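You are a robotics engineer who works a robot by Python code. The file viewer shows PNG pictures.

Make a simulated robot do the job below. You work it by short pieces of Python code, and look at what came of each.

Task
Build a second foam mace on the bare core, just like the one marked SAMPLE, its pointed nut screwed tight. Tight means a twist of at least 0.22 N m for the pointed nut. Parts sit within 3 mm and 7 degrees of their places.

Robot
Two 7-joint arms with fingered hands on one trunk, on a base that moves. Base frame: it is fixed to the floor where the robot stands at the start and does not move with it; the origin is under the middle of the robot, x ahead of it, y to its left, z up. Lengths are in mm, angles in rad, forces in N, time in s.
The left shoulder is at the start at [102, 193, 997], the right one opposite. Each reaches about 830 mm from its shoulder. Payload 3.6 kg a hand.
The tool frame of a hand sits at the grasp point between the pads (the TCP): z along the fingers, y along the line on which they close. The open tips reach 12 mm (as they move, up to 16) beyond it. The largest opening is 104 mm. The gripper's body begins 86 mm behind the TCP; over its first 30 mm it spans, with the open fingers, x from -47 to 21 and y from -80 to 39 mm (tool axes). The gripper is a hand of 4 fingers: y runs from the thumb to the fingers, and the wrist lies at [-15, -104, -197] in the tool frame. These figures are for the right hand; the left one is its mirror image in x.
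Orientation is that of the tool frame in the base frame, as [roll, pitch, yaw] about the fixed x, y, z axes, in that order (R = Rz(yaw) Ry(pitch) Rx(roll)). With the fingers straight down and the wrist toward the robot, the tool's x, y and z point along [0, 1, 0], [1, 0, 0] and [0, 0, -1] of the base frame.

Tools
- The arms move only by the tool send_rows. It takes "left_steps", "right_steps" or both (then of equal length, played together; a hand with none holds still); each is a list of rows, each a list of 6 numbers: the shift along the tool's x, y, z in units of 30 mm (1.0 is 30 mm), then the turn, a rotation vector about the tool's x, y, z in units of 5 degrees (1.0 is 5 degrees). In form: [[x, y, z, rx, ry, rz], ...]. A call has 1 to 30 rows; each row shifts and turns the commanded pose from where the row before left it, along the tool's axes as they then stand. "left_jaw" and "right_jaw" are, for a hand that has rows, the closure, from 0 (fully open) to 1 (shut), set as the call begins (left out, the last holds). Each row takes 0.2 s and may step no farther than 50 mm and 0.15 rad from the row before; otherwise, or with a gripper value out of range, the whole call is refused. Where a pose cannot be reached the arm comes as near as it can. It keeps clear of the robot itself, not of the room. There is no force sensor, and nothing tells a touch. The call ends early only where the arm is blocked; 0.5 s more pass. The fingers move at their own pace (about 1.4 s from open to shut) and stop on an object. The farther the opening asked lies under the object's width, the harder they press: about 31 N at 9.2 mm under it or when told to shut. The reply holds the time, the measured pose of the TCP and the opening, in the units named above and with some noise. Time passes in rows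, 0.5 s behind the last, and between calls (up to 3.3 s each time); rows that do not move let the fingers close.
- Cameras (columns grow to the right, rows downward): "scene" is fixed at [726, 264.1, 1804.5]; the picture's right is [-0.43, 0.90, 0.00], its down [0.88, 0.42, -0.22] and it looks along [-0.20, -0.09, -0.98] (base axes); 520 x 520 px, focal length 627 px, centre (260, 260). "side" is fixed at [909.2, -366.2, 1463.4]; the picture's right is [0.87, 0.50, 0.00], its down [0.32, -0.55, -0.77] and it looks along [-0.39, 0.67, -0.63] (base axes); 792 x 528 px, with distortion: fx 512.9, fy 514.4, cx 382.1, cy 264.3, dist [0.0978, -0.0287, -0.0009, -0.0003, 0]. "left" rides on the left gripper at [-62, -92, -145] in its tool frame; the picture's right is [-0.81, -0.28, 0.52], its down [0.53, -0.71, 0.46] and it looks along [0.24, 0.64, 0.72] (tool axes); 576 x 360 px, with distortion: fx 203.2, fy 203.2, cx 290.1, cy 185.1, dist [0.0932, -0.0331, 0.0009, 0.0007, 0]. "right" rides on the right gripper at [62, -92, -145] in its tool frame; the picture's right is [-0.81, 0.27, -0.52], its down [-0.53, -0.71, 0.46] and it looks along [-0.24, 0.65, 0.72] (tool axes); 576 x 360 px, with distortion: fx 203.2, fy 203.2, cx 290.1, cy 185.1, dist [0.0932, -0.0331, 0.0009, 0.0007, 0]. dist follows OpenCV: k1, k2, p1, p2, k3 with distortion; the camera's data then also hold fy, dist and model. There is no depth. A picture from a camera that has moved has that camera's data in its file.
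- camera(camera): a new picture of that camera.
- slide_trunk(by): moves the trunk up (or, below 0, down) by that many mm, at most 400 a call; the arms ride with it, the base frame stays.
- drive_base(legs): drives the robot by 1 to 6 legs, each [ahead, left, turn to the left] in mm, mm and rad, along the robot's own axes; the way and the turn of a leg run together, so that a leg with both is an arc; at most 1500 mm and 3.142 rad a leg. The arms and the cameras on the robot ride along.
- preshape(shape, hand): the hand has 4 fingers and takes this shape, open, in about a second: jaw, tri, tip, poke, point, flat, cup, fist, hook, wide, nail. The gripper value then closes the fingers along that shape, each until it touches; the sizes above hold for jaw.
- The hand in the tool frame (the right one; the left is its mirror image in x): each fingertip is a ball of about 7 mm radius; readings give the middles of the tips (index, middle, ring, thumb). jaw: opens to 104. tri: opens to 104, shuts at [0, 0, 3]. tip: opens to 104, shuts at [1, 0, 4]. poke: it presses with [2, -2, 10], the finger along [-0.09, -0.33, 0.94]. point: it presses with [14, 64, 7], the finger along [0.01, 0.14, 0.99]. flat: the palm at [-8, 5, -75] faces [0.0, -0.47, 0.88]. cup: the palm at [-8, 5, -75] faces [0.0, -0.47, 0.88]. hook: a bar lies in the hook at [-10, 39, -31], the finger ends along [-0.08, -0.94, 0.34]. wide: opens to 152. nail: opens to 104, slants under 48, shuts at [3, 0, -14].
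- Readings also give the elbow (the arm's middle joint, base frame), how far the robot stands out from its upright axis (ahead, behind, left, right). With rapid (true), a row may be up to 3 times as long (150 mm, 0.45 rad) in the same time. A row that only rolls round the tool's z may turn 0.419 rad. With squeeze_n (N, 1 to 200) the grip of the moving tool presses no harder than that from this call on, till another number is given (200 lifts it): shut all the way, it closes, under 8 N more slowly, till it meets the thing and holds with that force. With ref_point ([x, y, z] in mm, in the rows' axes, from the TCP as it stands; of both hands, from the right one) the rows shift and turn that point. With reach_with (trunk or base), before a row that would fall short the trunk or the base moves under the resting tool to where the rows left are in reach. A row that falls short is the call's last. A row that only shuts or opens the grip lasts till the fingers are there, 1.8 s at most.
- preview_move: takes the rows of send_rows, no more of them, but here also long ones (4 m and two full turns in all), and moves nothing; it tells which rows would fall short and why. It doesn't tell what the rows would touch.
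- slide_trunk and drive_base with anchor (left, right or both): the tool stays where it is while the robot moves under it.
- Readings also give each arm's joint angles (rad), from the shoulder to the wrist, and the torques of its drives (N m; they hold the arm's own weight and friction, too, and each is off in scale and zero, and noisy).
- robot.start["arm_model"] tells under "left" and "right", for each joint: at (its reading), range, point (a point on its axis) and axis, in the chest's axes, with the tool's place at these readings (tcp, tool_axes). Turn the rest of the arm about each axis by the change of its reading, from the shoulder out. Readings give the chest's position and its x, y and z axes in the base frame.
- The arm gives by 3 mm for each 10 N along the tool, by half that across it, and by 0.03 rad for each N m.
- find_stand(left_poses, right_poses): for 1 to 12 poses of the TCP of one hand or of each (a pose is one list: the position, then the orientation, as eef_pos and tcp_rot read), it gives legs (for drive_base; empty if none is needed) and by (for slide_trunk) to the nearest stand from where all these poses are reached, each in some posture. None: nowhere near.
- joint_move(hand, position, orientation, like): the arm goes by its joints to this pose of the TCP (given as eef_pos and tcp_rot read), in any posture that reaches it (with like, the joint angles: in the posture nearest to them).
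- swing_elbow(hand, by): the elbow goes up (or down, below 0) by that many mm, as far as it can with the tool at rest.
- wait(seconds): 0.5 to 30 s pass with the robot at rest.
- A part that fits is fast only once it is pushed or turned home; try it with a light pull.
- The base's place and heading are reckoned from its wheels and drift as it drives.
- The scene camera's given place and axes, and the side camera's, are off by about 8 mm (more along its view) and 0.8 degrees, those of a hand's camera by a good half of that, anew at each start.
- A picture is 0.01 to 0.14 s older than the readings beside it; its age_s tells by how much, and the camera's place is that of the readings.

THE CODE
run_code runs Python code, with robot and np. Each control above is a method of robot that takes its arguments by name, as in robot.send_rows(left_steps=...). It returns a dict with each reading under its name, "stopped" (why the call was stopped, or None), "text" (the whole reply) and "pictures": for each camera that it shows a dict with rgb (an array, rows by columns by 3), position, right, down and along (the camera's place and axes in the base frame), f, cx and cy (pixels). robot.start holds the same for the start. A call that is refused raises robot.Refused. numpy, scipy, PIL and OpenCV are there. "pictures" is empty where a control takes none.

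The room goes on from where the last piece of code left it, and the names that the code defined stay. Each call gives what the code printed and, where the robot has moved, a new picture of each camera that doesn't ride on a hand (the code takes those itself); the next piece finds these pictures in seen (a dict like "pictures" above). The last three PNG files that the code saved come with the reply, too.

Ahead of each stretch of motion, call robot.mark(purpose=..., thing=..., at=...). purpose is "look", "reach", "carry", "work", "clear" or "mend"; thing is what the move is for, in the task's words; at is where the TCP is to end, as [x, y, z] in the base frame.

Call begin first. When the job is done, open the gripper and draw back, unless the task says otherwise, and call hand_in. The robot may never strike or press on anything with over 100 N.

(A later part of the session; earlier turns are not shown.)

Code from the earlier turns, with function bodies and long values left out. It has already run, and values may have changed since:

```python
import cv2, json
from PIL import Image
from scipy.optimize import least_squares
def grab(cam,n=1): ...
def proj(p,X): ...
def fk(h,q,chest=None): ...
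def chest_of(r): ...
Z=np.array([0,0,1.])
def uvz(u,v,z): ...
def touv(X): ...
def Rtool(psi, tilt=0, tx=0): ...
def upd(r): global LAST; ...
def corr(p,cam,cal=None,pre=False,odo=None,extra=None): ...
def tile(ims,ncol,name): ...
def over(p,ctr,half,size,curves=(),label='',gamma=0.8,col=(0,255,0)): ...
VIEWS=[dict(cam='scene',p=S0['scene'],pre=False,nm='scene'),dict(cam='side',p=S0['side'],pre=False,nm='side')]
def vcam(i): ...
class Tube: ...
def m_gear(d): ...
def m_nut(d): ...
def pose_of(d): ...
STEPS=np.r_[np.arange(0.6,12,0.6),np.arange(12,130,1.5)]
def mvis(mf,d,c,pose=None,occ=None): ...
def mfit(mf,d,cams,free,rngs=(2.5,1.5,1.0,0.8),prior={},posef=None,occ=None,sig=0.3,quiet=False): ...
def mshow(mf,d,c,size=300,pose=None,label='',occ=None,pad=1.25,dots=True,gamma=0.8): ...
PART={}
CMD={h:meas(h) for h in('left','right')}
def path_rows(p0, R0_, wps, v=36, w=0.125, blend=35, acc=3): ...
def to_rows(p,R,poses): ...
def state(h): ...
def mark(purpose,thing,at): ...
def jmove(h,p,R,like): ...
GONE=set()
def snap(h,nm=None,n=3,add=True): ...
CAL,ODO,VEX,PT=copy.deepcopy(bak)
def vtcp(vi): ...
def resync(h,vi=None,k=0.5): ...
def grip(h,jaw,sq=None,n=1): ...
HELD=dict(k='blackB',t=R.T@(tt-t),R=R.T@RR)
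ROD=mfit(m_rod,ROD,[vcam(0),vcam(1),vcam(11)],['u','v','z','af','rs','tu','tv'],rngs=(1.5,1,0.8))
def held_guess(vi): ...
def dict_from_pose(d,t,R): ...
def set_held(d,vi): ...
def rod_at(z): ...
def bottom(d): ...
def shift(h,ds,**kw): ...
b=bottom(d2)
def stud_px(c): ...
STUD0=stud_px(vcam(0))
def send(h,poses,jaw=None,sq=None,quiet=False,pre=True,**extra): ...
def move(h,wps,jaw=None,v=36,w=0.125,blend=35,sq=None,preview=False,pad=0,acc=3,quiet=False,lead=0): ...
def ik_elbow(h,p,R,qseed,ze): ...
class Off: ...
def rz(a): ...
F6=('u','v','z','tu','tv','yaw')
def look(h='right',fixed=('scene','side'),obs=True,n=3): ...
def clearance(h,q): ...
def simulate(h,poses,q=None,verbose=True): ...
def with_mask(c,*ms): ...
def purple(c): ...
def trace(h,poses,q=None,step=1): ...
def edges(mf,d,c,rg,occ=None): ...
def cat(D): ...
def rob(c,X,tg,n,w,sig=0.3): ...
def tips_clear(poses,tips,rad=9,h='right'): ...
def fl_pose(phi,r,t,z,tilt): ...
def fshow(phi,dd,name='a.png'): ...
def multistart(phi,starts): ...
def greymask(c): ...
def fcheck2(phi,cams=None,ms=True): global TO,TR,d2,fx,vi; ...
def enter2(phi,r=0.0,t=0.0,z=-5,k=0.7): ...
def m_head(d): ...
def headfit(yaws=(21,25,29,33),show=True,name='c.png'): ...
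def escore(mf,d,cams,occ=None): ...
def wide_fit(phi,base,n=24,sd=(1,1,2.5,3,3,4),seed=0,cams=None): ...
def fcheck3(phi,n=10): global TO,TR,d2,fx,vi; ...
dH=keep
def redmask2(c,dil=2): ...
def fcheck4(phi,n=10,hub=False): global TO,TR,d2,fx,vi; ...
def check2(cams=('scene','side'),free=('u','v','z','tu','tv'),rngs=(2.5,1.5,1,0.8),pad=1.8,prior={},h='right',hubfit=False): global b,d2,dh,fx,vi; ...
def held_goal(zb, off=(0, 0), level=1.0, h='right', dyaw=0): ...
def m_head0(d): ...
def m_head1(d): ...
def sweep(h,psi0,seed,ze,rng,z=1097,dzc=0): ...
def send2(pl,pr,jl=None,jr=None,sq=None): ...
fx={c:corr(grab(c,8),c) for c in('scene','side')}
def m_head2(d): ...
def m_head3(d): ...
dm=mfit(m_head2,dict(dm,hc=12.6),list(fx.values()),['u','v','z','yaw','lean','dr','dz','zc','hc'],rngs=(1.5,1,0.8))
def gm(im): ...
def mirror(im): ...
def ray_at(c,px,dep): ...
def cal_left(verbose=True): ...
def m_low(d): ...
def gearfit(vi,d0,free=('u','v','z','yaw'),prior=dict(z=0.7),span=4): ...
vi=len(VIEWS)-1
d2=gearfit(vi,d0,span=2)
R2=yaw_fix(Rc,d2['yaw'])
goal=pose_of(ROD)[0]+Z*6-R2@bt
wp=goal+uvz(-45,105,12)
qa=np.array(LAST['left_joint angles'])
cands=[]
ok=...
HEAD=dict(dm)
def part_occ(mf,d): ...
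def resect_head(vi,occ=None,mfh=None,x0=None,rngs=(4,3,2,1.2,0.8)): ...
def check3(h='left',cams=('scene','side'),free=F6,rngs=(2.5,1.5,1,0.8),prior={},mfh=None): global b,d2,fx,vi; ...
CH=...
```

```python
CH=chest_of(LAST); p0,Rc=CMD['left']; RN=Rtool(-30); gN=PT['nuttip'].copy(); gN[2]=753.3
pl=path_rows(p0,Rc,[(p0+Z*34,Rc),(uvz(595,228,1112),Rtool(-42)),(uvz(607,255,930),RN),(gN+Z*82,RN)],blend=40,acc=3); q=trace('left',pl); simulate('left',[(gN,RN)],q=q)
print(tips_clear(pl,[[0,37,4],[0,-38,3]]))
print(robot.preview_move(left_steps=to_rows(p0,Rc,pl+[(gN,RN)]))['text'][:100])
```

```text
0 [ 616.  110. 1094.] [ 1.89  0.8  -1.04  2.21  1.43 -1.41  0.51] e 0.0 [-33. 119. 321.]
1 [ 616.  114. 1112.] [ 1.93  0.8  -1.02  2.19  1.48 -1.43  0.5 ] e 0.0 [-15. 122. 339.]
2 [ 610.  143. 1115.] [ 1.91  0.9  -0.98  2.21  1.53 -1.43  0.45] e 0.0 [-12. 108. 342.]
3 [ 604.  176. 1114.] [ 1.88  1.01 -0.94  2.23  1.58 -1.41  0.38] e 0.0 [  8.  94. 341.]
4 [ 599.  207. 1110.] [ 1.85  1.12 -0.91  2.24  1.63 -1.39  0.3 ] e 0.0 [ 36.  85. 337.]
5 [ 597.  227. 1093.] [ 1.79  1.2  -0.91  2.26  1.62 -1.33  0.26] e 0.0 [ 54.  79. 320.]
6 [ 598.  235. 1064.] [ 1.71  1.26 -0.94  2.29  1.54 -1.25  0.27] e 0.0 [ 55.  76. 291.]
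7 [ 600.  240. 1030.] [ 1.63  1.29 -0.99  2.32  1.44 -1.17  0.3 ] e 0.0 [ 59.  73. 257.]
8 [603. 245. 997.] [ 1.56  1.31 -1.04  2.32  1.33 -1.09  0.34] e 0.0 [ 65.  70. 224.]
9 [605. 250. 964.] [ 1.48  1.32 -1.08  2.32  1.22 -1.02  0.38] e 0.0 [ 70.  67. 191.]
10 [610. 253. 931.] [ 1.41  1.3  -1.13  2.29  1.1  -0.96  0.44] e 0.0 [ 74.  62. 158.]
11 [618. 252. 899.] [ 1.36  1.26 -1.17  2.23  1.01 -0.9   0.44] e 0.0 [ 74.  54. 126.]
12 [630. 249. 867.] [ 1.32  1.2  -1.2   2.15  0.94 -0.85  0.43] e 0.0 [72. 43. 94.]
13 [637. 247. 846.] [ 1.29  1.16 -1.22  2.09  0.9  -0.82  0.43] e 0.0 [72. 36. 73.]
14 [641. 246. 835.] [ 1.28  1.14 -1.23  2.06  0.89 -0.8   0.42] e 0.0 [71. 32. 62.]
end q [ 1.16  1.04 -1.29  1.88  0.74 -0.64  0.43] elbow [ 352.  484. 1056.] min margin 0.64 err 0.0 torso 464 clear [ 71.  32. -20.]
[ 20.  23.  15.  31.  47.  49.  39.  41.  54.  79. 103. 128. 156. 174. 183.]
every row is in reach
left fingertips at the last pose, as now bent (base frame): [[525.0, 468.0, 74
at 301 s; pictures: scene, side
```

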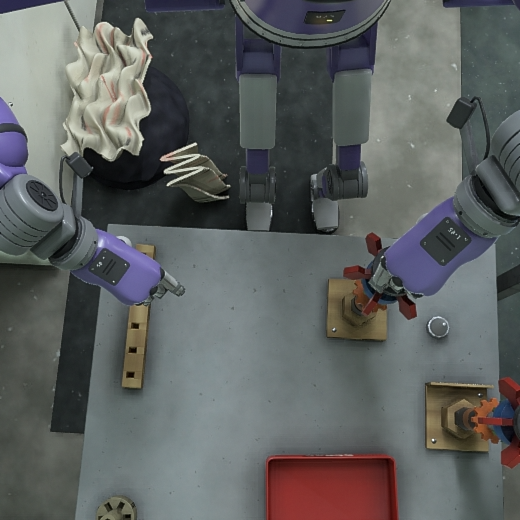

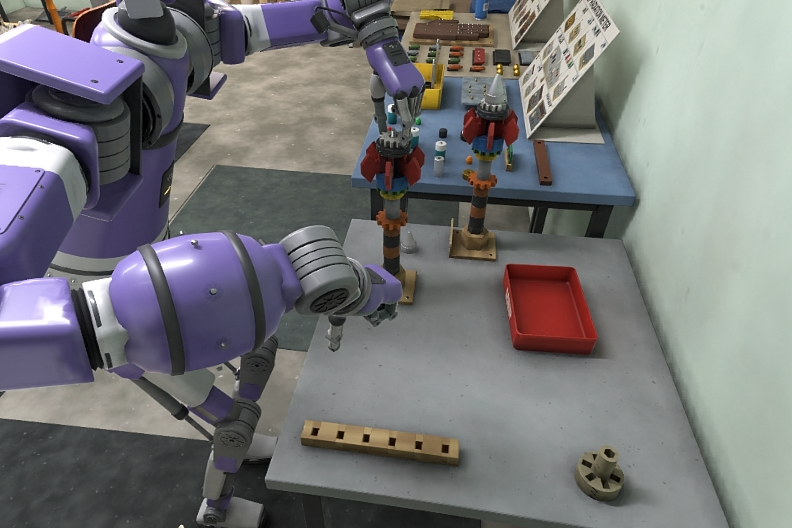

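```python
mark('clear','white gear',p0+Z*34); grip('left',0.42)
mark('reach','pointed nut',gN); send('left',pl)
upd(robot.preshape(shape='tri',hand='left')); state('left'); print(LAST['left_fingertips'])
p=snap('left',n=4); vi=len(VIEWS)-1; VEX[vi]=np.zeros(6); c=vcam(vi)
dn=mfit(m_nut,PART['nuttip'][1],[c],['u','v'],rngs=(4,3,2,1.2,0.8))
t,R=vtcp(vi); T=p['tips']@R.T+t; x=mvis(m_nut,dn,c); Image.fromarray(over(c,proj(c,t)[0]+[15,8],85,1000,[x[2][x[4]],proj(c,T)],gamma=0.8,col=[(0,255,0),(255,0,0)])).save('b.png')
fx={c:corr(grab(c,8),c) for c in('scene','side')}
for c in fx.values(): c['mask']=purple(c)
s=stud_px(fx['scene']); print('stud',None if s is None else (s-STUD0).round(2))
def m_head4(d): return m_head2(d)+[Off(p,[d['wu'],d['wv'],d['zw']],rz(d['yw'])) for p in m_gear(PART['white'][1])]
HEAD=mfit(m_head4,dict(HEAD,zw=18.5,yw=3,wu=0,wv=0),list(fx.values()),['u','v','z','yaw','lean','dr','dz','zc','zw','yw','wu','wv'],rngs=(1.5,1,0.8))
ims=[]
for c in fx.values():
    x=mvis(m_head4,HEAD,c); ctr=proj(c,pose_of(HEAD)[0]-Z*5)[0]; ims.append(over(c,ctr,65*c['f']/np.linalg.norm(c['position']-pose_of(HEAD)[0]),800,[x[2][x[4]]],gamma=0.7))
tile(ims,2,'a.png')
```

```text
left t=302.2 uvz [ 617.6  111.6 1082.3] err [ 1.4  1.6 -0.2] [-0.05  0.03 -0.02] open 60.1 tips [-0.6, 36.9, 4.0] [0.0, -38.6, 2.8] 
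   q [ 1.87  0.82 -1.05  2.22  1.41 -1.39  0.5 ] elbow [ 462.  448. 1166.] chest z 1199.7
{"left joints allow a turn about the tool's z of": [3.316, -2.443]}
left t=305.7 uvz [641.6 244.8 833.8] err [ 0.5 -1.  -1.5] [-0.22  0.3   0.01] open 60.2 tips [-0.6, 36.9, 4.0] [0.0, -38.6, 2.8] 
   q [ 1.27  1.13 -1.22  2.05  0.9  -0.8   0.42] elbow [ 347.  501. 1089.] chest z 1199.2
left t=306.6 uvz [641.2 244.6 833.8] err [ 0.1 -1.2 -1.5] [-0.28  0.2   0.01] open 96.2 tips [-9.5, 55.6, 4.1] [0.4, -58.5, 1.7] 
   q [ 1.27  1.14 -1.22  2.06  0.9  -0.8   0.42] elbow [ 347.  503. 1092.] chest z 1199.2
[[-9.5, 55.6, 4.1], [8.9, 51.8, 5.1], [25.2, -6.1, -55.9], [0.4, -58.5, 1.7]]
u=642.42(0.08) v=244.24(0.08) n [70] cost 0.59
stud [0.11 0.13]
u=614.81(0.03) v=111.25(0.04) z=1062.35(0.18) yaw=26.99(0.03) lean=2.28(0.18) dr=0.12(0.07) dz=0.93(0.22) zc=7.49(0.23) zw=17.91(0.22) yw=2.35(0.21) wu=0.54(0.08) wv=0.36(0.10) n [547, 520] cost 0.60
at 307 s; pictures: scene, side, b.png, a.png
```

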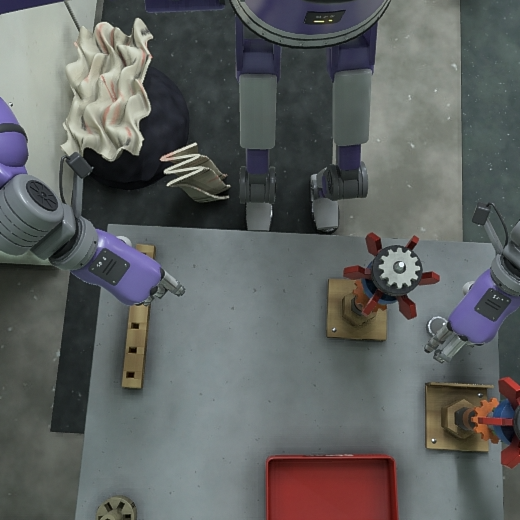

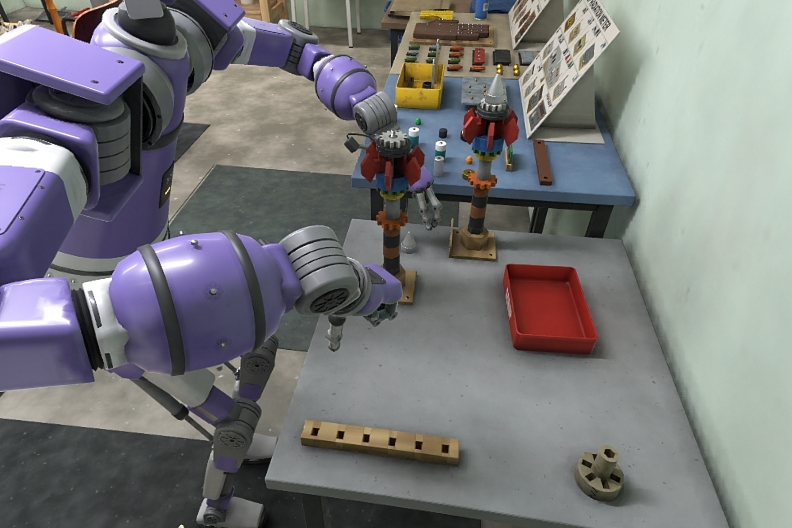

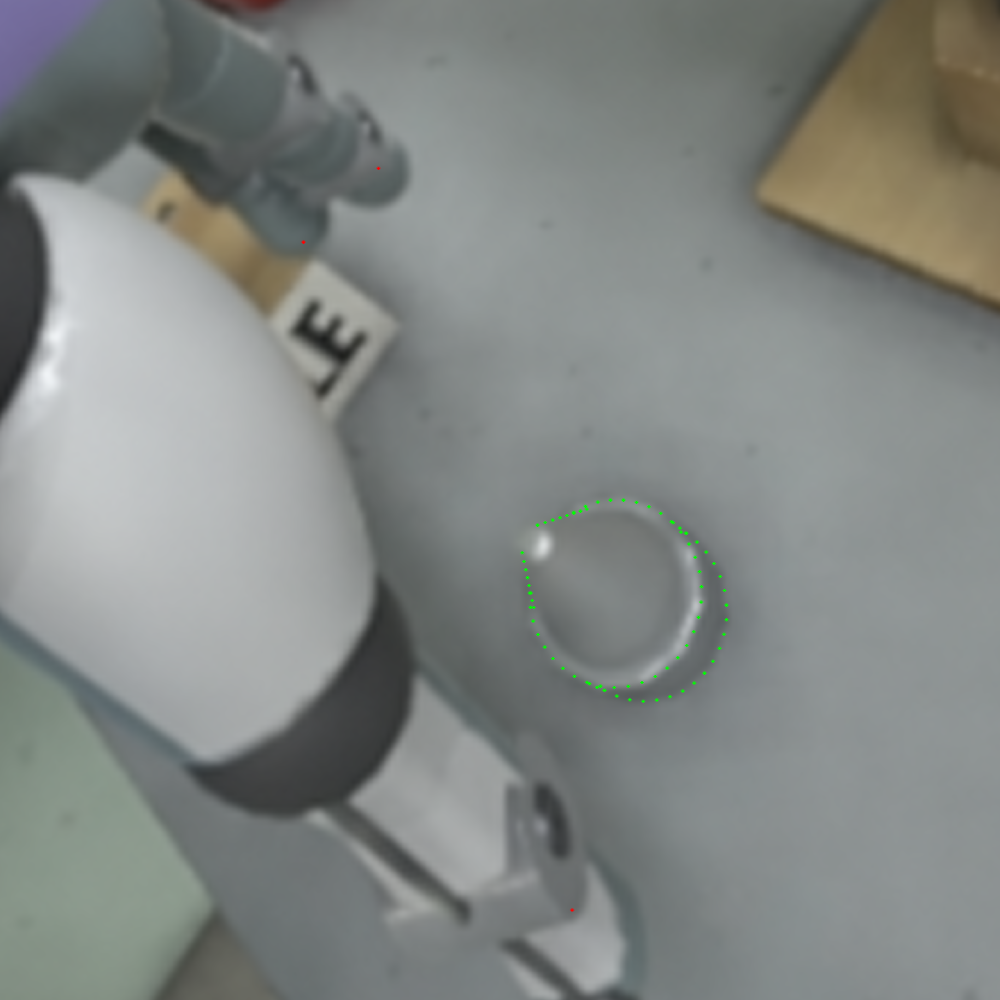

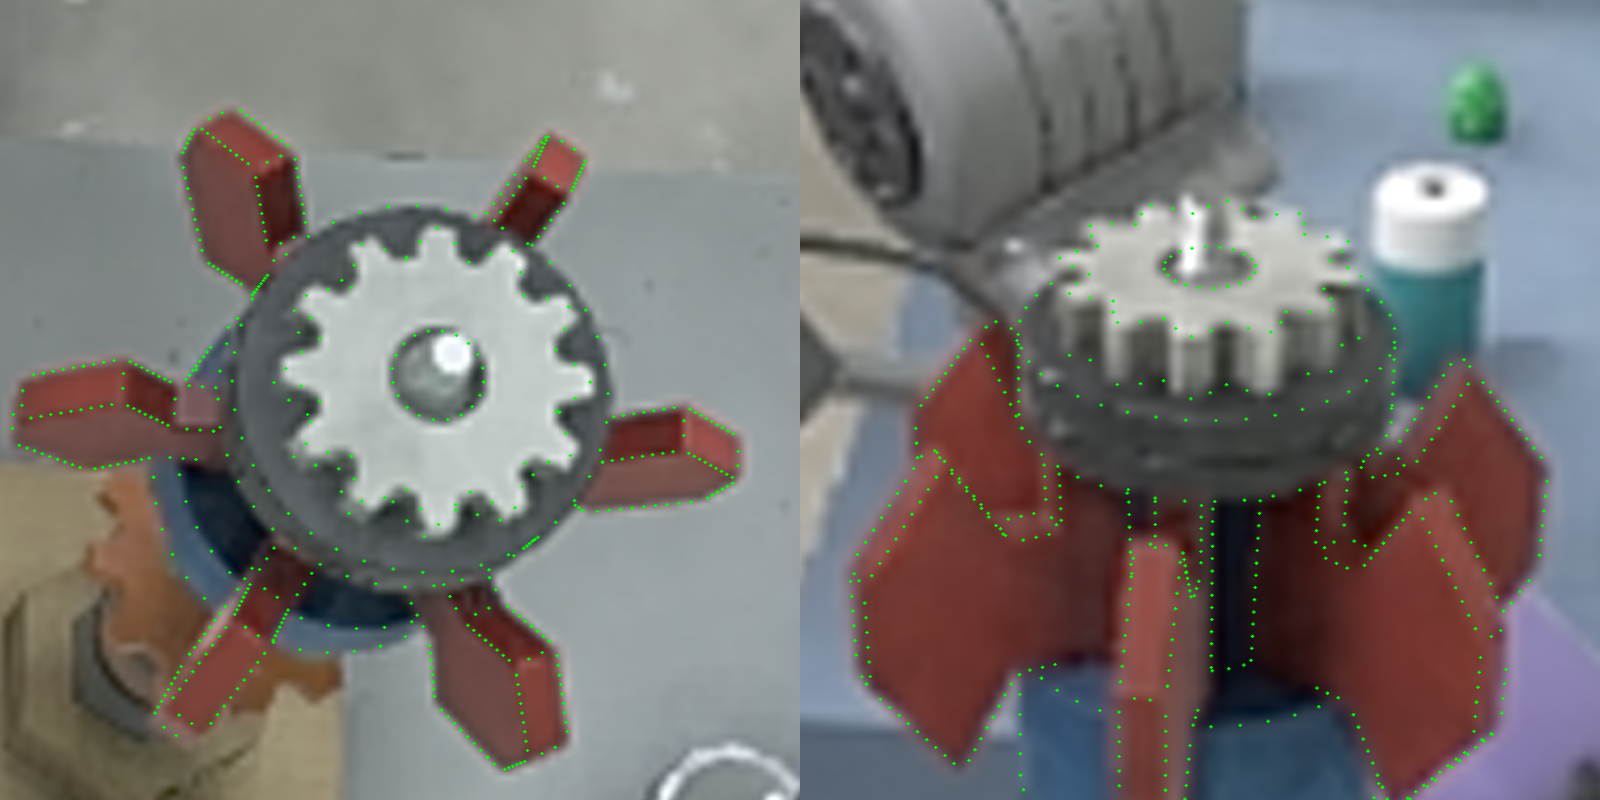

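```python
t,R=vtcp(vi); print('tcp',touv(t).round(1),'nut in tool',(R.T@(pose_of(dn)[0]-t)).round(1))
resync('left',vi); g=pose_of(dn)[0].copy(); g[2]=760.5; g=g+RN[:,1]*0.5
mark('reach','pointed nut',g-Z*5); move('left',[(g+Z*45,RN),(g,RN)],jaw=0.45,v=18,blend=10,acc=2)
def nutfit(vi,d0,cams=(),free=('u','v'),span=4,prior={}):
    c=vcam(vi); best=None
    for du in np.arange(-span,span+.1,2):
        for dv in np.arange(-span,span+.1,2):
            d=mfit(m_nut,dict(d0,u=d0['u']+du,v=d0['v']+dv),[c],['u','v'],rngs=(1.5,0.8),quiet=True); s=escore(m_nut,d,[c]).sum()
            if best is None or s>best[0]: best=(s,d)
    return mfit(m_nut,best[1],[c]+list(cams),list(free),rngs=(1.2,0.8),prior=prior)
def nutshow(vi,d,name='b.png'):
    c=vcam(vi); t,R=vtcp(vi); T=VIEWS[vi]['p']['tips']@R.T+t; x=mvis(m_nut,d,c); Image.fromarray(over(c,proj(c,t)[0]+[0,8],55,900,[x[2][x[4]],proj(c,T)],gamma=0.75,col=[(0,255,0),(255,0,0)])).save(name)
    print('tcp',touv(t).round(1),'nut base centre in tool',(R.T@(bottom(d)-t)).round(1),'tips',VIEWS[vi]['p']['tips'][[0,1,3]].tolist())
p=snap('left',n=4); vi=len(VIEWS)-1; VEX[vi]=np.zeros(6); dn=nutfit(vi,PART['nuttip'][1]); nutshow(vi,dn)
```

```text
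tcp [641.5 242.7 833.9] nut in tool [ 2.1 -0.  43. ]
{"left joints allow a turn about the tool's z of": [3.142, -2.618]}
left t=308.5 uvz [643.7 245.6 760.7] err [0.8 1.6 0.2] [-0.28  0.2   0.01] open 57.5 tips [-9.1, 35.0, 3.9] [0.0, -36.6, 2.8] 
   q [ 1.18  1.05 -1.29  1.89  0.77 -0.64  0.42] elbow [ 354.  485. 1059.] chest z 1199.7
u=643.69(0.09) v=245.82(0.09) n [56] cost 0.91
tcp [643.2 245.4 761.9] nut base centre in tool [ 0.7  0.2 21.6] tips [[-9.1, 35.0, 3.9], [8.0, 36.1, 3.9], [0.0, -36.6, 2.8]]
at 308 s; pictures: scene, side, b.png
```

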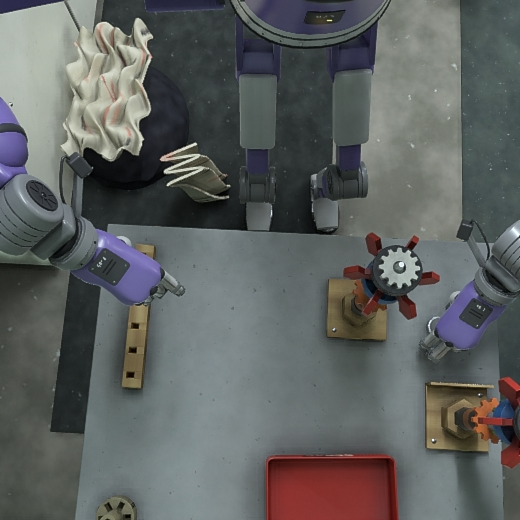

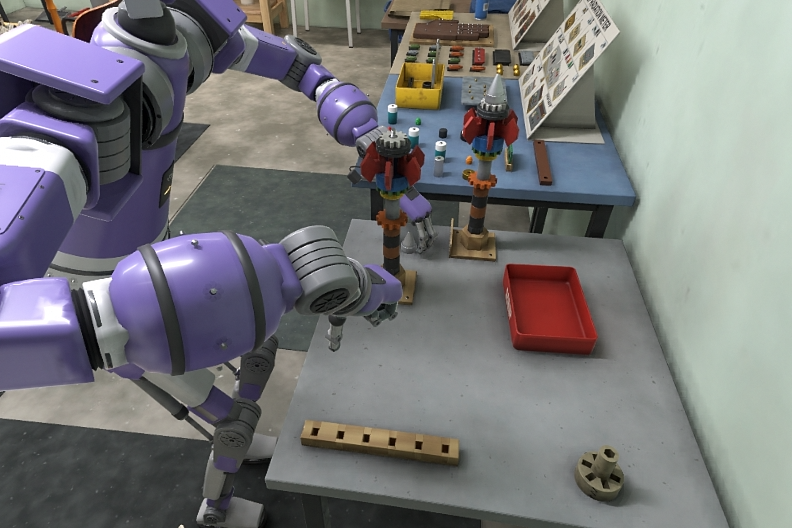

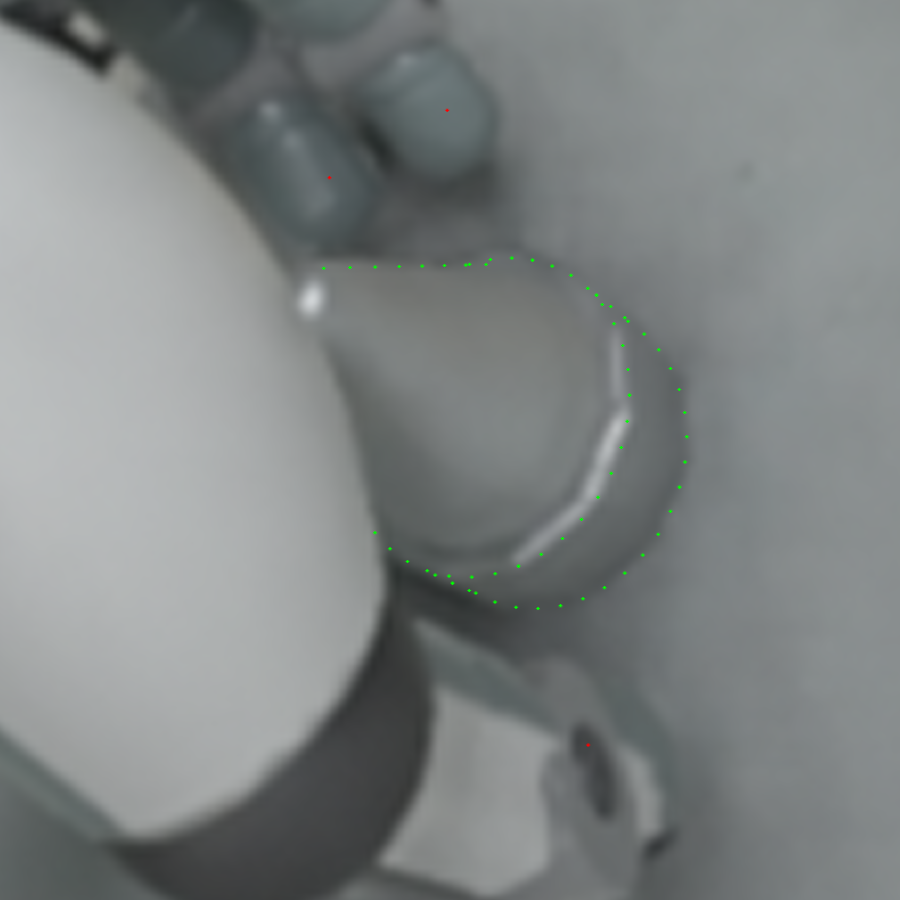

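```python
p0,R=CMD['left']; shift('left',[R@np.array([0.4,-0.2,0])-Z*6.2],v=5,acc=1)
grip('left',1.0,14); GONE.add('nuttip'); print(LAST['left_fingertips'])
p=snap('left',n=4); vi=len(VIEWS)-1; VEX[vi]=np.zeros(6); t,R=vtcp(vi)
d0=dict_from_pose(PART['nuttip'][1],t+R@np.array([0,-0.5,14.3-50.56]),np.eye(3)@rz(22.5)); d0.update(tu=0,tv=0)
d2=nutfit(vi,d0,span=2); nutshow(vi,d2); HELD.update(k='nuttip',t=np.zeros(3)); set_held(d2,vi); resync('left',vi)
```

```text
{"left joints allow a turn about the tool's z of": [3.142, -2.618]}
left t=309.1 uvz [643.2 247.3 755. ] err [0.3 2.8 0.7] [-0.22  0.3   0.01] open 57.2 tips [-9.1, 35.0, 3.9] [0.0, -36.6, 2.8] 
   q [ 1.17  1.04 -1.29  1.87  0.76 -0.64  0.42] elbow [ 355.  484. 1059.] chest z 1199.7
left t=311.2 uvz [643.3 247.  755.2] err [0.4 2.6 0.9] [-0.28  0.2   0.01] open 25.8 tips [-9.5, 18.6, 4.0] [-0.3, -24.0, 3.3] 
   q [ 1.17  1.04 -1.29  1.87  0.76 -0.63  0.42] elbow [ 355.  484. 1059.] chest z 1199.7
[[-9.5, 18.6, 4.0], [8.8, 18.4, 4.7], [25.1, -5.6, -60.5], [-0.3, -24.0, 3.3]]
u=641.56(0.12) v=248.33(0.10) n [30] cost 0.39
tcp [643.2 245.8 755.3] nut base centre in tool [ 1.5 -2.7 14.3] tips [[-9.5, 18.6, 4.0], [8.8, 18.4, 4.7], [-0.3, -24.0, 3.3]]
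in hand [  1.11  -2.67 -36.27] was [0. 0. 0.]
at 311 s; pictures: scene, side, b.png
```

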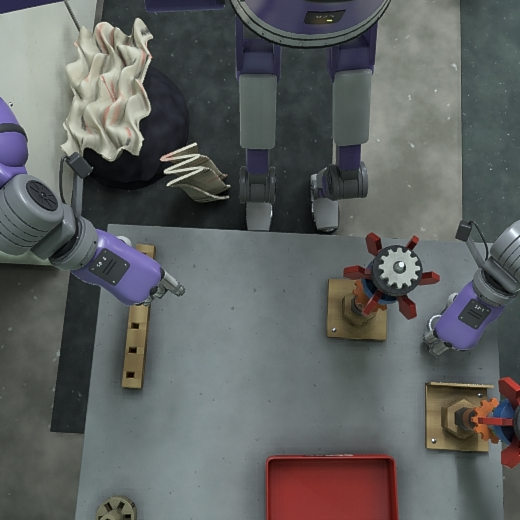

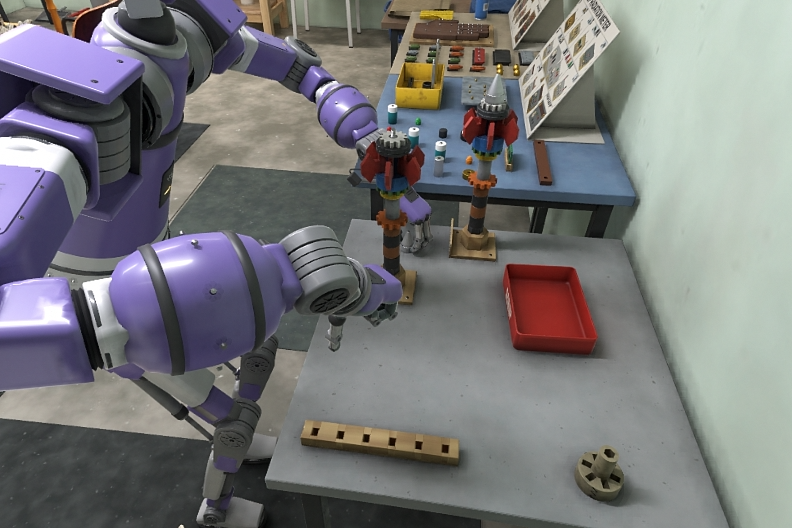

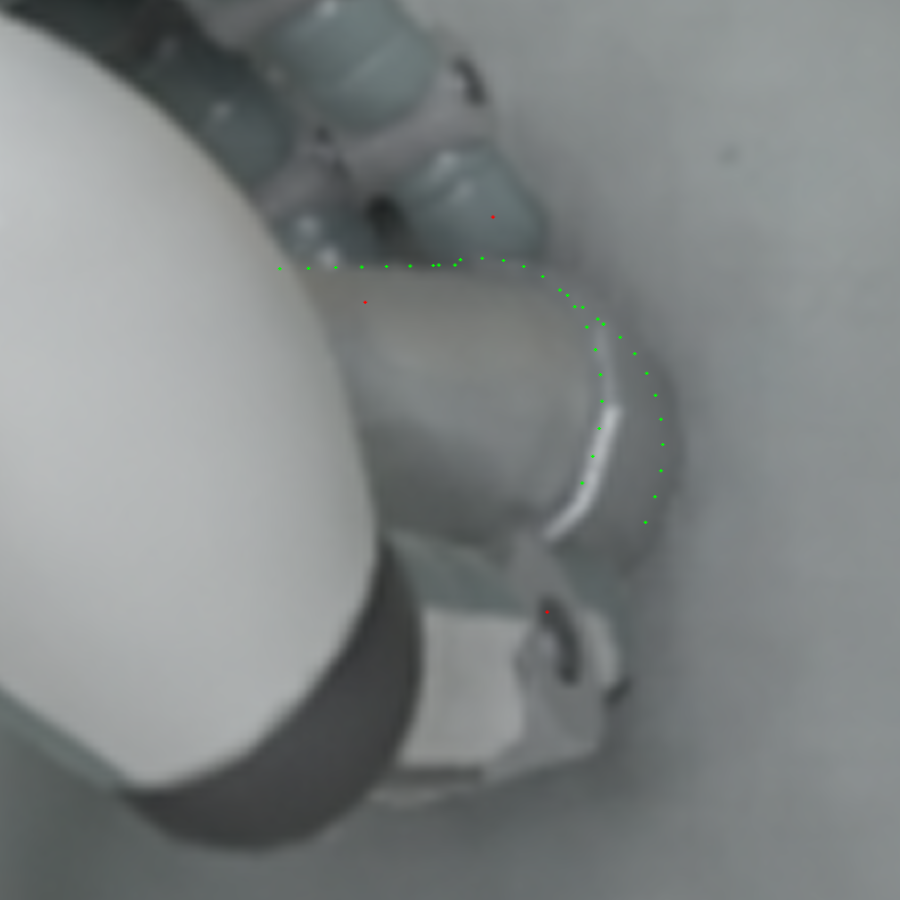

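```python
Rc=CMD['left'][1]; HELD['t']=np.array([-0.4,-1.8,14.8])+HELD['R'][:,2]*50.56
CH=chest_of(LAST); p0,Rc=CMD['left']
for psi0 in(0,15):
    R2=rz(psi0+30)@Rc; bt=HELD['t']-HELD['R'][:,2]*50.56; goal=rod_at(1099.5)-R2@bt
    pl=path_rows(p0,Rc,[(p0+Z*50,Rc),(uvz(612,255,930),Rc),(uvz(605,230,1122),rz(20)@Rc),(goal,R2)],blend=50,acc=3); q=trace('left',pl,step=3); simulate('left',pl)
    P=goal-Z*12; st=[(P,rz(-a)@R2) for a in np.arange(0,166,15)]
    for k in range(3):
        q1=simulate('left',st,q=q); q=simulate('left',st[::-1],q=q1)
print(tips_clear(pl,[[0,0,15],[0,25,4],[0,-25,3]],rad=9))
```

```text
0 [643. 246. 767.] [ 1.18  1.05 -1.29  1.9   0.77 -0.66  0.43] e 0.0 [71. 30. -6.]
3 [630. 250. 859.] [ 1.31  1.2  -1.22  2.13  0.93 -0.82  0.43] e 0.0 [73. 43. 86.]
6 [611. 251. 962.] [ 1.49  1.3  -1.1   2.32  1.14 -1.05  0.52] e 0.0 [ 72.  61. 189.]
9 [ 607.  237. 1066.] [ 1.75  1.19 -0.96  2.38  1.29 -1.43  0.79] e 0.0 [ 63.  68. 293.]
12 [ 610.  181. 1119.] [ 1.96  0.88 -0.98  2.34  1.3  -1.76  1.15] e 0.0 [ 15.  87. 346.]
15 [ 616.  112. 1114.] [ 2.03  0.6  -1.1   2.28  1.2  -1.9   1.42] e 0.0 [-13. 120. 341.]
end q [ 2.03  0.6  -1.1   2.28  1.2  -1.9   1.42] elbow [ 508.  396. 1204.] min margin 0.11 err 0.0 torso 223 clear [-13.  30.  -6.]
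end q [ 2.13  0.39 -1.38  1.41  2.3  -1.98 -1.7 ] elbow [ 537.  335. 1228.] min margin 0.03 err 0.0 torso 379 clear [-25.  72. 329.]
end q [ 2.59  0.68 -1.74  2.3   1.37 -1.4   1.58] elbow [ 458.  410. 1326.] min margin 0.03 err 0.0 torso 225 clear [-25.  91. 329.]
end q [ 2.17  0.4  -1.44  1.41  2.33 -1.95 -1.73] elbow [ 536.  337. 1237.] min margin 0.06 err 0.0 torso 377 clear [-25.  94. 329.]
end q [ 2.68  0.66 -1.84  2.3   1.4  -1.32  1.59] elbow [ 448.  406. 1345.] min margin 0.06 err 0.0 torso 225 clear [-25.  94. 329.]
end q [ 2.21  0.4  -1.49  1.41  2.36 -1.92 -1.75] elbow [ 534.  337. 1246.] min margin 0.08 err 0.0 torso 375 clear [-25.  98. 329.]
end q [ 2.77  0.64 -1.93  2.3   1.42 -1.24  1.61] elbow [ 438.  399. 1365.] min margin 0.08 err 0.0 torso 225 clear [-25.  98. 329.]
0 [643. 246. 767.] [ 1.18  1.06 -1.29  1.9   0.77 -0.66  0.43] e 0.0 [71. 30. -6.]
3 [629. 250. 860.] [ 1.32  1.2  -1.22  2.14  0.93 -0.83  0.43] e 0.0 [74. 43. 87.]
6 [611. 250. 964.] [ 1.5   1.3  -1.1   2.33  1.14 -1.06  0.53] e 0.0 [ 72.  61. 191.]
9 [ 607.  237. 1070.] [ 1.76  1.18 -0.96  2.38  1.3  -1.44  0.8 ] e 0.0 [ 63.  68. 297.]
12 [ 610.  179. 1119.] [ 1.99  0.84 -1.01  2.35  1.27 -1.84  1.29] e 0.0 [ 12.  88. 346.]
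15 [ 616.  112. 1114.] [ 2.15  0.54 -1.24  2.25  1.25 -1.98  1.73] e 0.0 [-13. 120. 341.]
end q [ 2.15  0.54 -1.24  2.25  1.25 -1.98  1.73] elbow [ 515.  379. 1236.] min margin 0.03 err 0.0 torso 212 clear [-13.  30.  -6.]
end q [ 1.96  0.42 -1.1   1.47  2.16 -1.98 -1.38] elbow [ 535.  346. 1183.] min margin 0.03 err 0.0 torso 385 clear [-25.  75. 329.]
end q [ 2.25  0.57 -1.38  2.26  1.28 -1.86  1.78] elbow [ 506.  386. 1257.] min margin 0.03 err 0.0 torso 214 clear [-25.  75. 329.]
end q [ 2.    0.43 -1.17  1.47  2.2  -1.94 -1.41] elbow [ 534.  350. 1193.] min margin 0.07 err 0.0 torso 385 clear [-25.  78. 329.]
end q [ 2.33  0.58 -1.46  2.26  1.31 -1.79  1.8 ] elbow [ 499.  388. 1276.] min margin 0.07 err 0.0 torso 214 clear [-25.  78. 329.]
end q [ 2.04  0.45 -1.23  1.47  2.23 -1.91 -1.43] elbow [ 532.  353. 1203.] min margin 0.10 err 0.0 torso 385 clear [-25.  82. 329.]
end q [ 2.41  0.59 -1.54  2.26  1.34 -1.72  1.82] elbow [ 492.  389. 1294.] min margin 0.10 err 0.0 torso 214 clear [-25.  82. 329.]
[245. 223. 192. 162. 134. 108.  85.  64.  56.  59.  65.  60.  43.  20.  -0.  -1.]
at 311 s; pictures: none, as the robot has not moved
```

```python
R2=rz(40)@Rc; goal=rod_at(1099.5)-R2@bt
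pl=path_rows(p0,Rc,[(p0+Z*50,Rc),(uvz(612,255,930),Rc),(uvz(605,230,1126),rz(20)@Rc),(goal+uvz(-2,30,4),R2),(goal,R2)],blend=50,acc=3); simulate('left',pl)
mark('carry','pointed nut',goal-Z*8); send('left',pl)
check3(cams=('side','scene'),free=('u','v','z','tu','tv'),mfh=m_head4,prior=dict(tu=1.5,tv=1.5))
```

```text
end q [ 2.09  0.56 -1.17  2.26  1.22 -1.98  1.62] elbow [ 514.  383. 1219.] min margin 0.03 err 0.0 torso 215 clear [-13.  30.  -6.]
{"left joints allow a turn about the tool's z of": [4.189, -2.094]}
left t=315.1 uvz [ 616.4  113.9 1112.9] err [ 0.1  2.  -1.4] [0.07 0.12 0.14] open 24.3 tips [-9.5, 17.4, 4.2] [0.2, -23.8, 2.7] 
   q [ 2.24  0.61 -1.36  2.26  1.28 -1.82  1.67] elbow [ 501.  394. 1259.] chest z 1202.9
resect [ 0.35  1.39 -1.49  0.03  0.67 -0.03] score 289 of 386
guess {'u': 614.12, 'v': 111.52, 'z': 1148.89, 'tu': 0.28, 'tv': 0.08, 'yaw': 40.12}
u=612.91(0.22) v=114.60(0.33) z=1149.13(0.16) tu=-3.51(0.45) tv=0.34(0.36) n [33, 64, 41] cost 0.77
in hand [  2.49  -2.42 -36.  ] was [ -0.76  -1.78 -35.76]
bottom [ 612.613  111.504 1098.67 ] off [-1.988  0.363  0.   ]
at 315 s; pictures: scene, side, a.png
```

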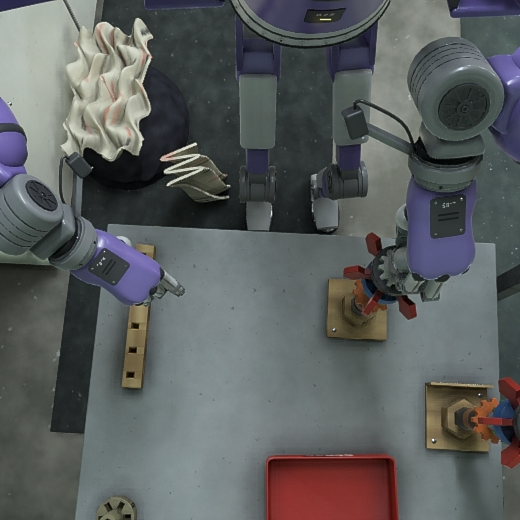

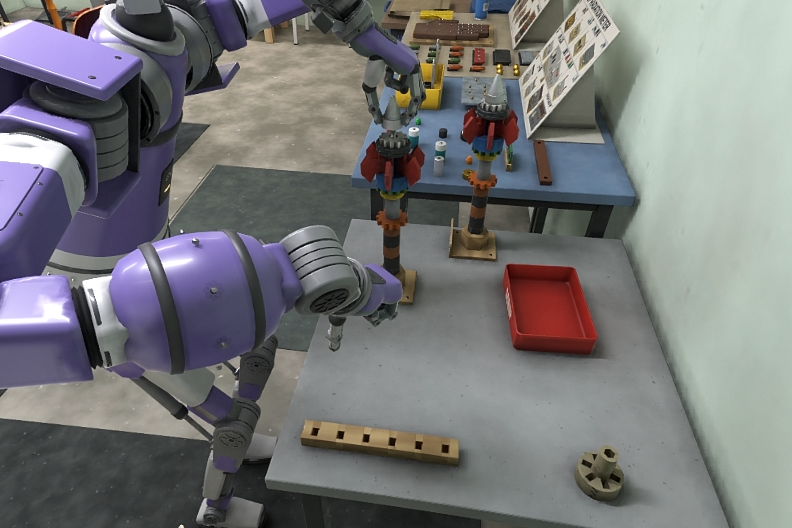

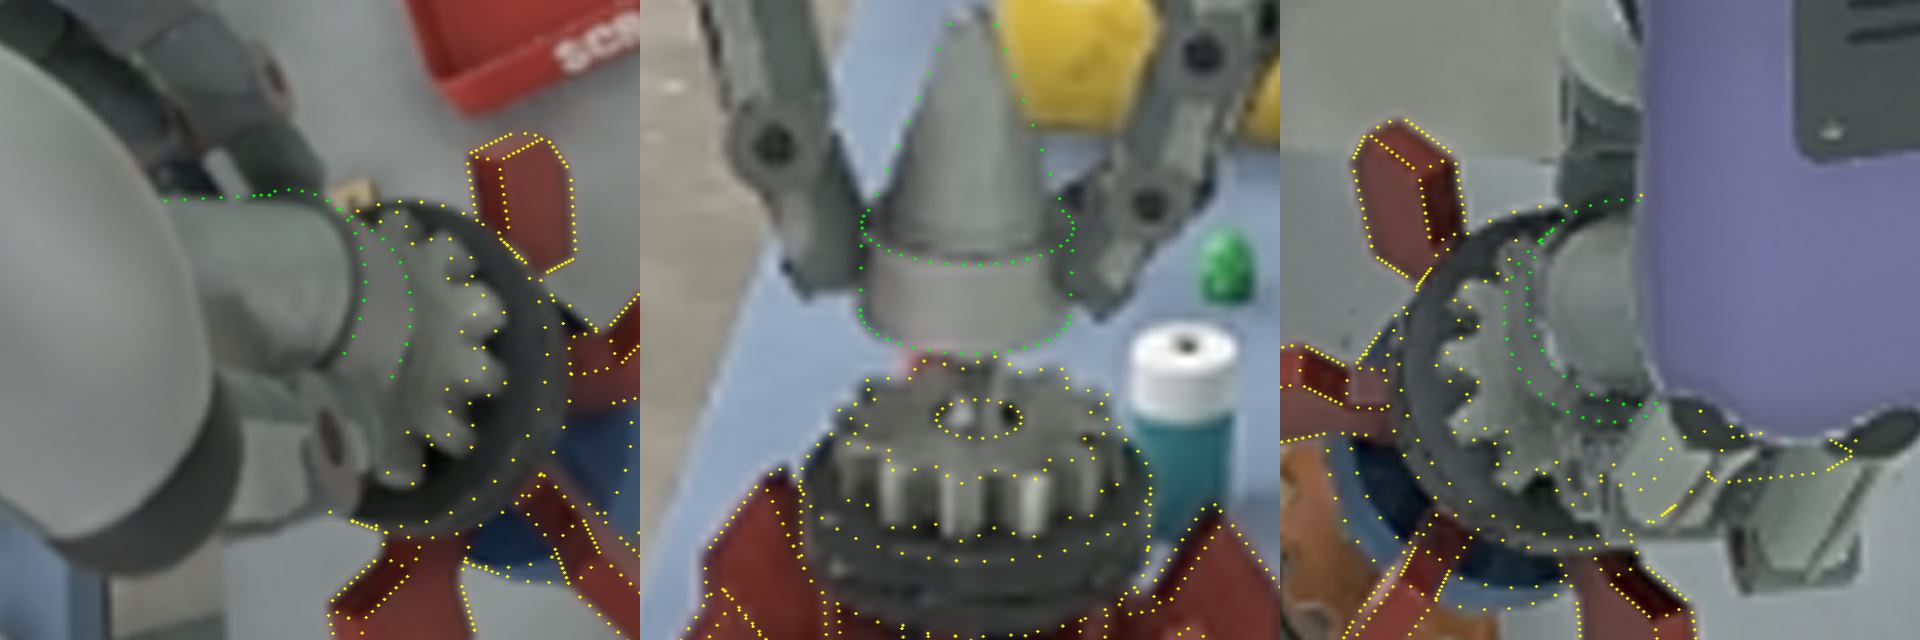

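```python
def m_nut2(d): return [Tube(-d['h'],-d['hc'],d['Ro'],ns=4),Tube(-d['hc'],-2.0,d['Rc'],Rtop=d['Rt'],ns=10,ends=(1,0))]
va,vb=vi-3,vi-2; print(VIEWS[va]['nm'],VIEWS[vb]['nm'])
N0=dict(PART['nuttip'][1],Rc=15.0,Rt=3.0,tu=0,tv=0)
sd_=fx['side']; fits=[]
da=mfit(m_nut2,dict(N0,u=642.4,v=244.2),[vcam(va)],['u','v','Ro','Rc','Rt'],rngs=(1.5,1,0.8))
db_=mfit(m_nut2,dict(N0,u=643.7,v=245.8),[vcam(vb)],['u','v','Ro','Rc','Rt','hc'],rngs=(2,1.3,0.8))
ds_=mfit(m_nut2,dict(N0,u=787.4,v=272.6,z=1133.3),[sd_],['u','z','Ro','Rc','Rt','hc'],rngs=(1.5,1,0.8))
dq=mfit(m_nut2,dict(d2,Rc=15.0,Rt=3.0),[sd_],['u','z','tv','Ro','Rc','Rt','hc'],rngs=(1.5,1,0.8))
tile([mshow(m_nut2,da,vcam(va),480,pad=1.4,gamma=0.7),mshow(m_nut2,db_,vcam(vb),480,pad=1.4,gamma=0.7),mshow(m_nut2,ds_,sd_,480,pad=1.3,gamma=0.9),mshow(m_nut2,dq,sd_,480,pad=1.3,gamma=0.8)],4,'a.png')
```

```text
l112 l113
u=642.60(0.08) v=244.17(0.06) Ro=17.43(0.07) Rc=15.10(0.08) Rt=3.95(0.43) n [108] cost 0.55
u=643.85(0.18) v=245.73(0.06) Ro=17.62(0.09) Rc=15.66(0.12) Rt=3.75(0.21) hc=35.47(0.28) n [84] cost 0.61
u=787.41(0.11) z=1133.40(0.20) Ro=17.25(0.17) Rc=16.00(0.21) Rt=2.97(0.30) hc=36.21(0.23) n [100] cost 0.53
u=612.85(0.23) z=1148.62(0.19) tv=0.67(0.42) Ro=17.30(0.19) Rc=15.79(0.22) Rt=3.33(0.28) hc=35.44(0.21) n [94] cost 0.41
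at 315 s; pictures: a.png
```

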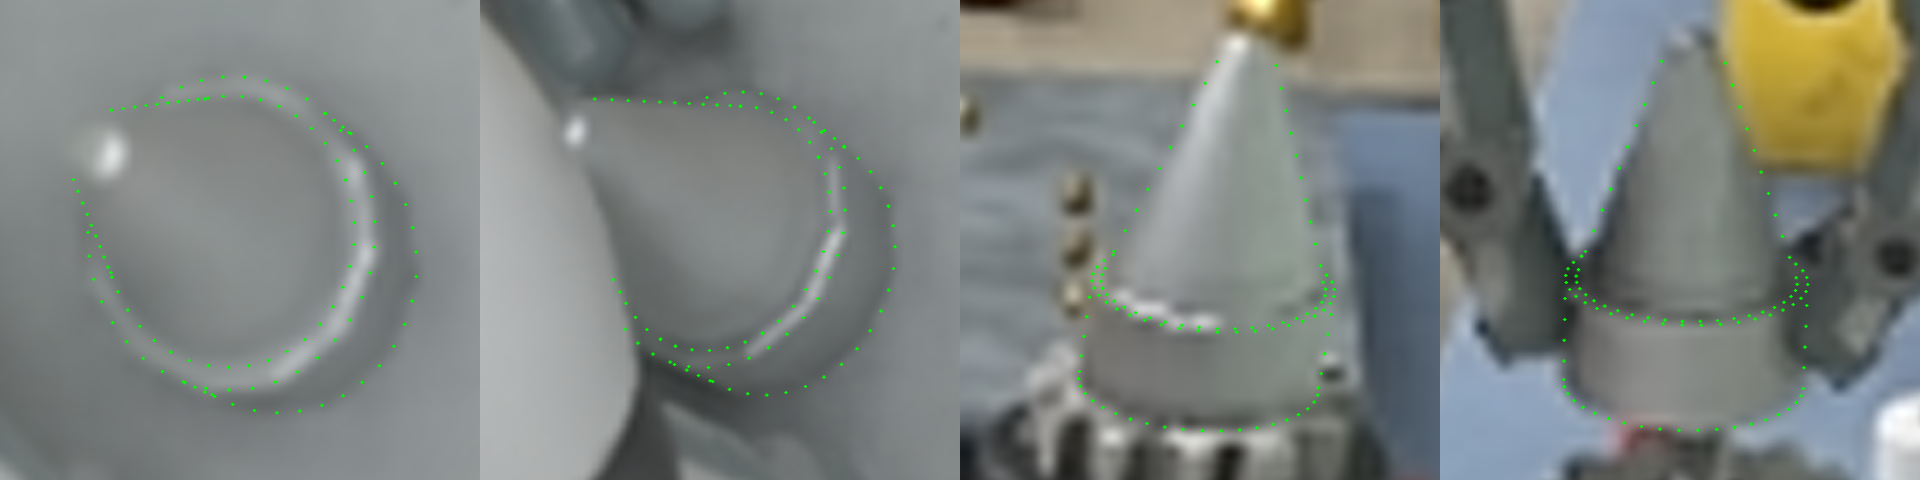

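```python
PART['nuttip']=[m_nut2,dict(PART['nuttip'][1],Ro=17.45,Rc=15.55,Rt=3.55,hc=35.6)]
NUT=PART['nuttip'][1]; shape={k:NUT[k] for k in('Ro','Rc','Rt','hc','h')}
sc=fx['scene']; m=np.zeros(sc['rgb'].shape[:2],np.uint8); t,R=vtcp(vi)
for X,r in(([0,-30,-10],14),([0,-40,-30],16),([-9,24,-3],11),([-9,35,-20],14),([9,24,-3],11)):
    a=proj(sc,t+R@np.array(X,float))[0]; cv2.circle(m,tuple(a.round().astype(int)),int(r*0.87),1,-1)
sc2=with_mask(sc,m>0)
for tu0 in(0,-3.5):
  for cams in([vcam(vi),fx['side']],[vcam(vi),fx['side'],sc2]):
    d=dict(d2,**shape); bb=bottom(d); d.update(tu=tu0); d.update(zip('uvz',touv(bb+pose_of(d)[1][:,2]*d['h'])))
    d=mfit(m_nut2,d,cams,['u','v','z','tu','tv'],rngs=(1.5,1,0.8)); print('   bottom',touv(bottom(d)).round(2),escore(m_nut2,d,cams).round(0))
tile([mshow(m_nut2,d,c,640,pad=1.4,gamma=0.7) for c in cams],3,'a.png'); print('tool tilt',touv(-R[:,2]).round(4))
```

```text
u=613.05(0.18) v=113.81(0.32) z=1148.92(0.13) tu=-2.04(0.45) tv=1.12(0.31) n [36, 93] cost 0.53
   bottom [ 612.06  112.   1098.41] [23. 68.]
u=612.76(0.17) v=113.28(0.27) z=1149.07(0.11) tu=-1.53(0.38) tv=0.46(0.28) n [36, 92, 58] cost 0.60
   bottom [ 612.35  111.93 1098.54] [20. 66. 33.]
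u=613.03(0.22) v=115.62(0.31) z=1148.45(0.15) tu=-4.14(0.47) tv=0.96(0.37) n [49, 93] cost 0.58
   bottom [ 612.18  111.97 1098.03] [31. 65.]
u=612.74(0.20) v=116.11(0.28) z=1148.22(0.14) tu=-4.81(0.41) tv=0.42(0.33) n [47, 92, 57] cost 0.66
   bottom [ 612.37  111.88 1097.84] [31. 64. 31.]
tool tilt [-0.     0.002  1.   ]
at 315 s; pictures: a.png
```

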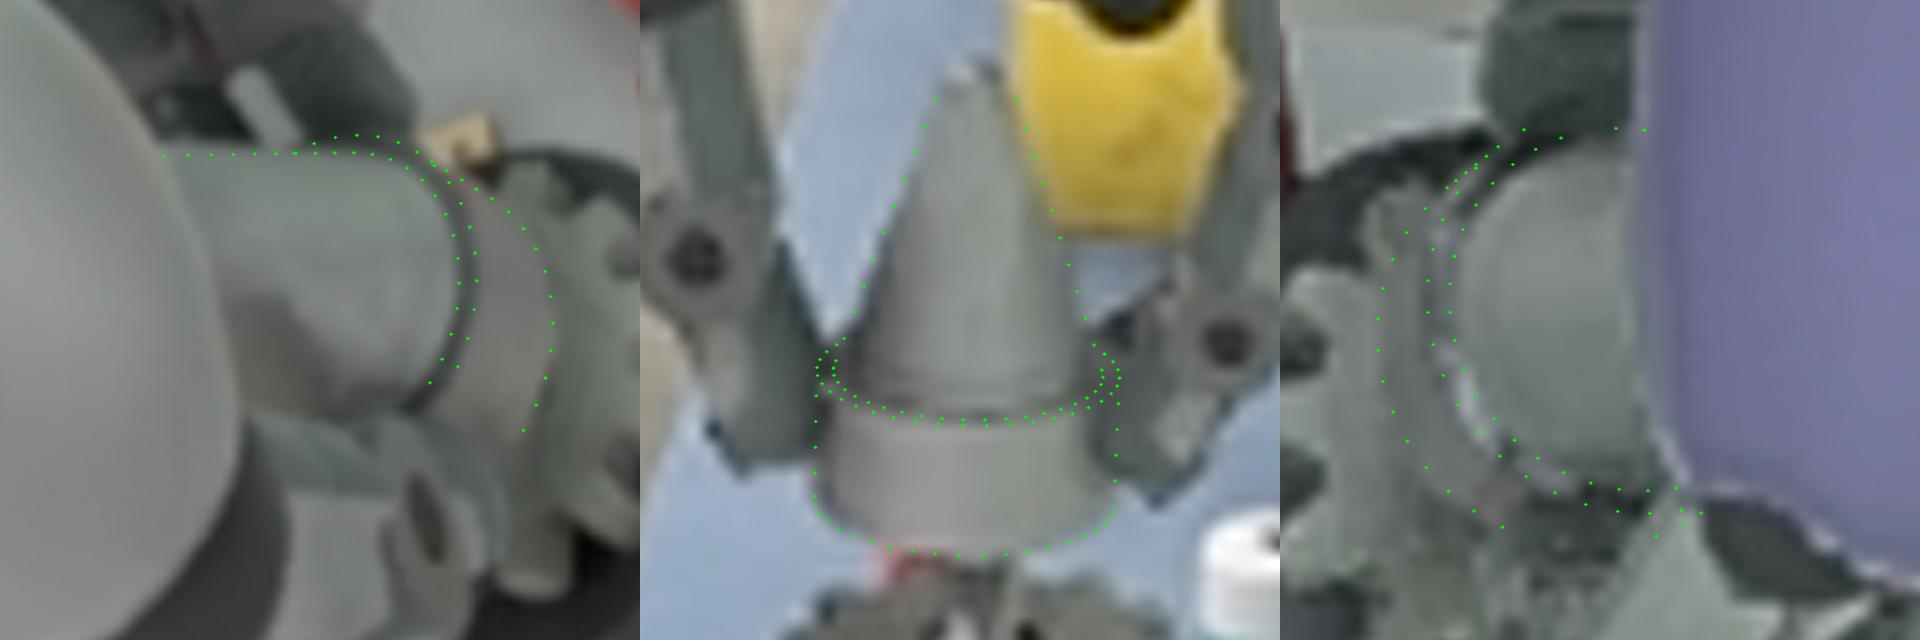

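```python
d2=dict(d,tu=-4.0,tv=0.6); d2.update(zip('uvz',touv(uvz(612.3,111.9,1098.0)+pose_of(d2)[1][:,2]*d2['h']))); set_held(d2,vi); resync('left',vi,1.0)
ROD.update(u=614.65,v=111.2,tu=0.05,tv=0.02)
g1=held_goal(1096.5,h='left'); g2=held_goal(1091.5,h='left'); CH=chest_of(LAST); simulate('left',[g1,g2]); mark('carry','pointed nut',g2[0])
move('left',[g1],v=3,w=0.035,acc=1)
def ncheck(cams=('side',),prior=dict(tu=1.5,tv=1.5),rngs=(2,1.3,0.8)):
    check3(cams=cams,free=('u','v','z','tu','tv'),mfh=m_head4,prior=prior,rngs=rngs); print('torques',np.round(LAST['left_joint torques'],1))
ncheck()
```

```text
in hand [  3.31  -2.36 -35.3 ] was [  2.49  -2.42 -36.  ]
end q [ 2.26  0.55 -1.4   2.25  1.26 -1.86  1.68] elbow [ 507.  381. 1264.] min margin 0.14 err 0.0 torso 213 clear [-20. 121. 334.]
{"left joints allow a turn about the tool's z of": [4.189, -2.094]}
left t=316.2 uvz [ 618.5  110.8 1112.1] err [0.6 0.1 0.4] [0.08 0.31 0.01] open 24.2 tips [-9.5, 17.4, 4.2] [0.2, -23.8, 2.7] 
   q [ 2.39  0.56 -1.48  2.24  1.33 -1.78  1.69] elbow [ 498.  384. 1290.] chest z 1198.1
resect [ 0.72  2.24  0.51  0.32  0.21 -0.73] score 278 of 395
guess {'u': 614.55, 'v': 110.86, 'z': 1147.22, 'tu': 0.04, 'tv': 0.08, 'yaw': 40.05}
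u=616.00(0.21) v=111.16(0.29) z=1146.04(0.13) tu=0.93(0.45) tv=1.39(0.35) n [48, 96] cost 0.76
in hand [  3.27  -0.91 -34.09] was [  3.31  -2.36 -35.3 ]
bottom [ 614.776  111.974 1095.509] off [0.125 0.775 0.   ]
torques [11.3  0.2  6.2 -0.8 -0.8 -0.2 -0.1]
at 316 s; pictures: scene, side, a.png
```

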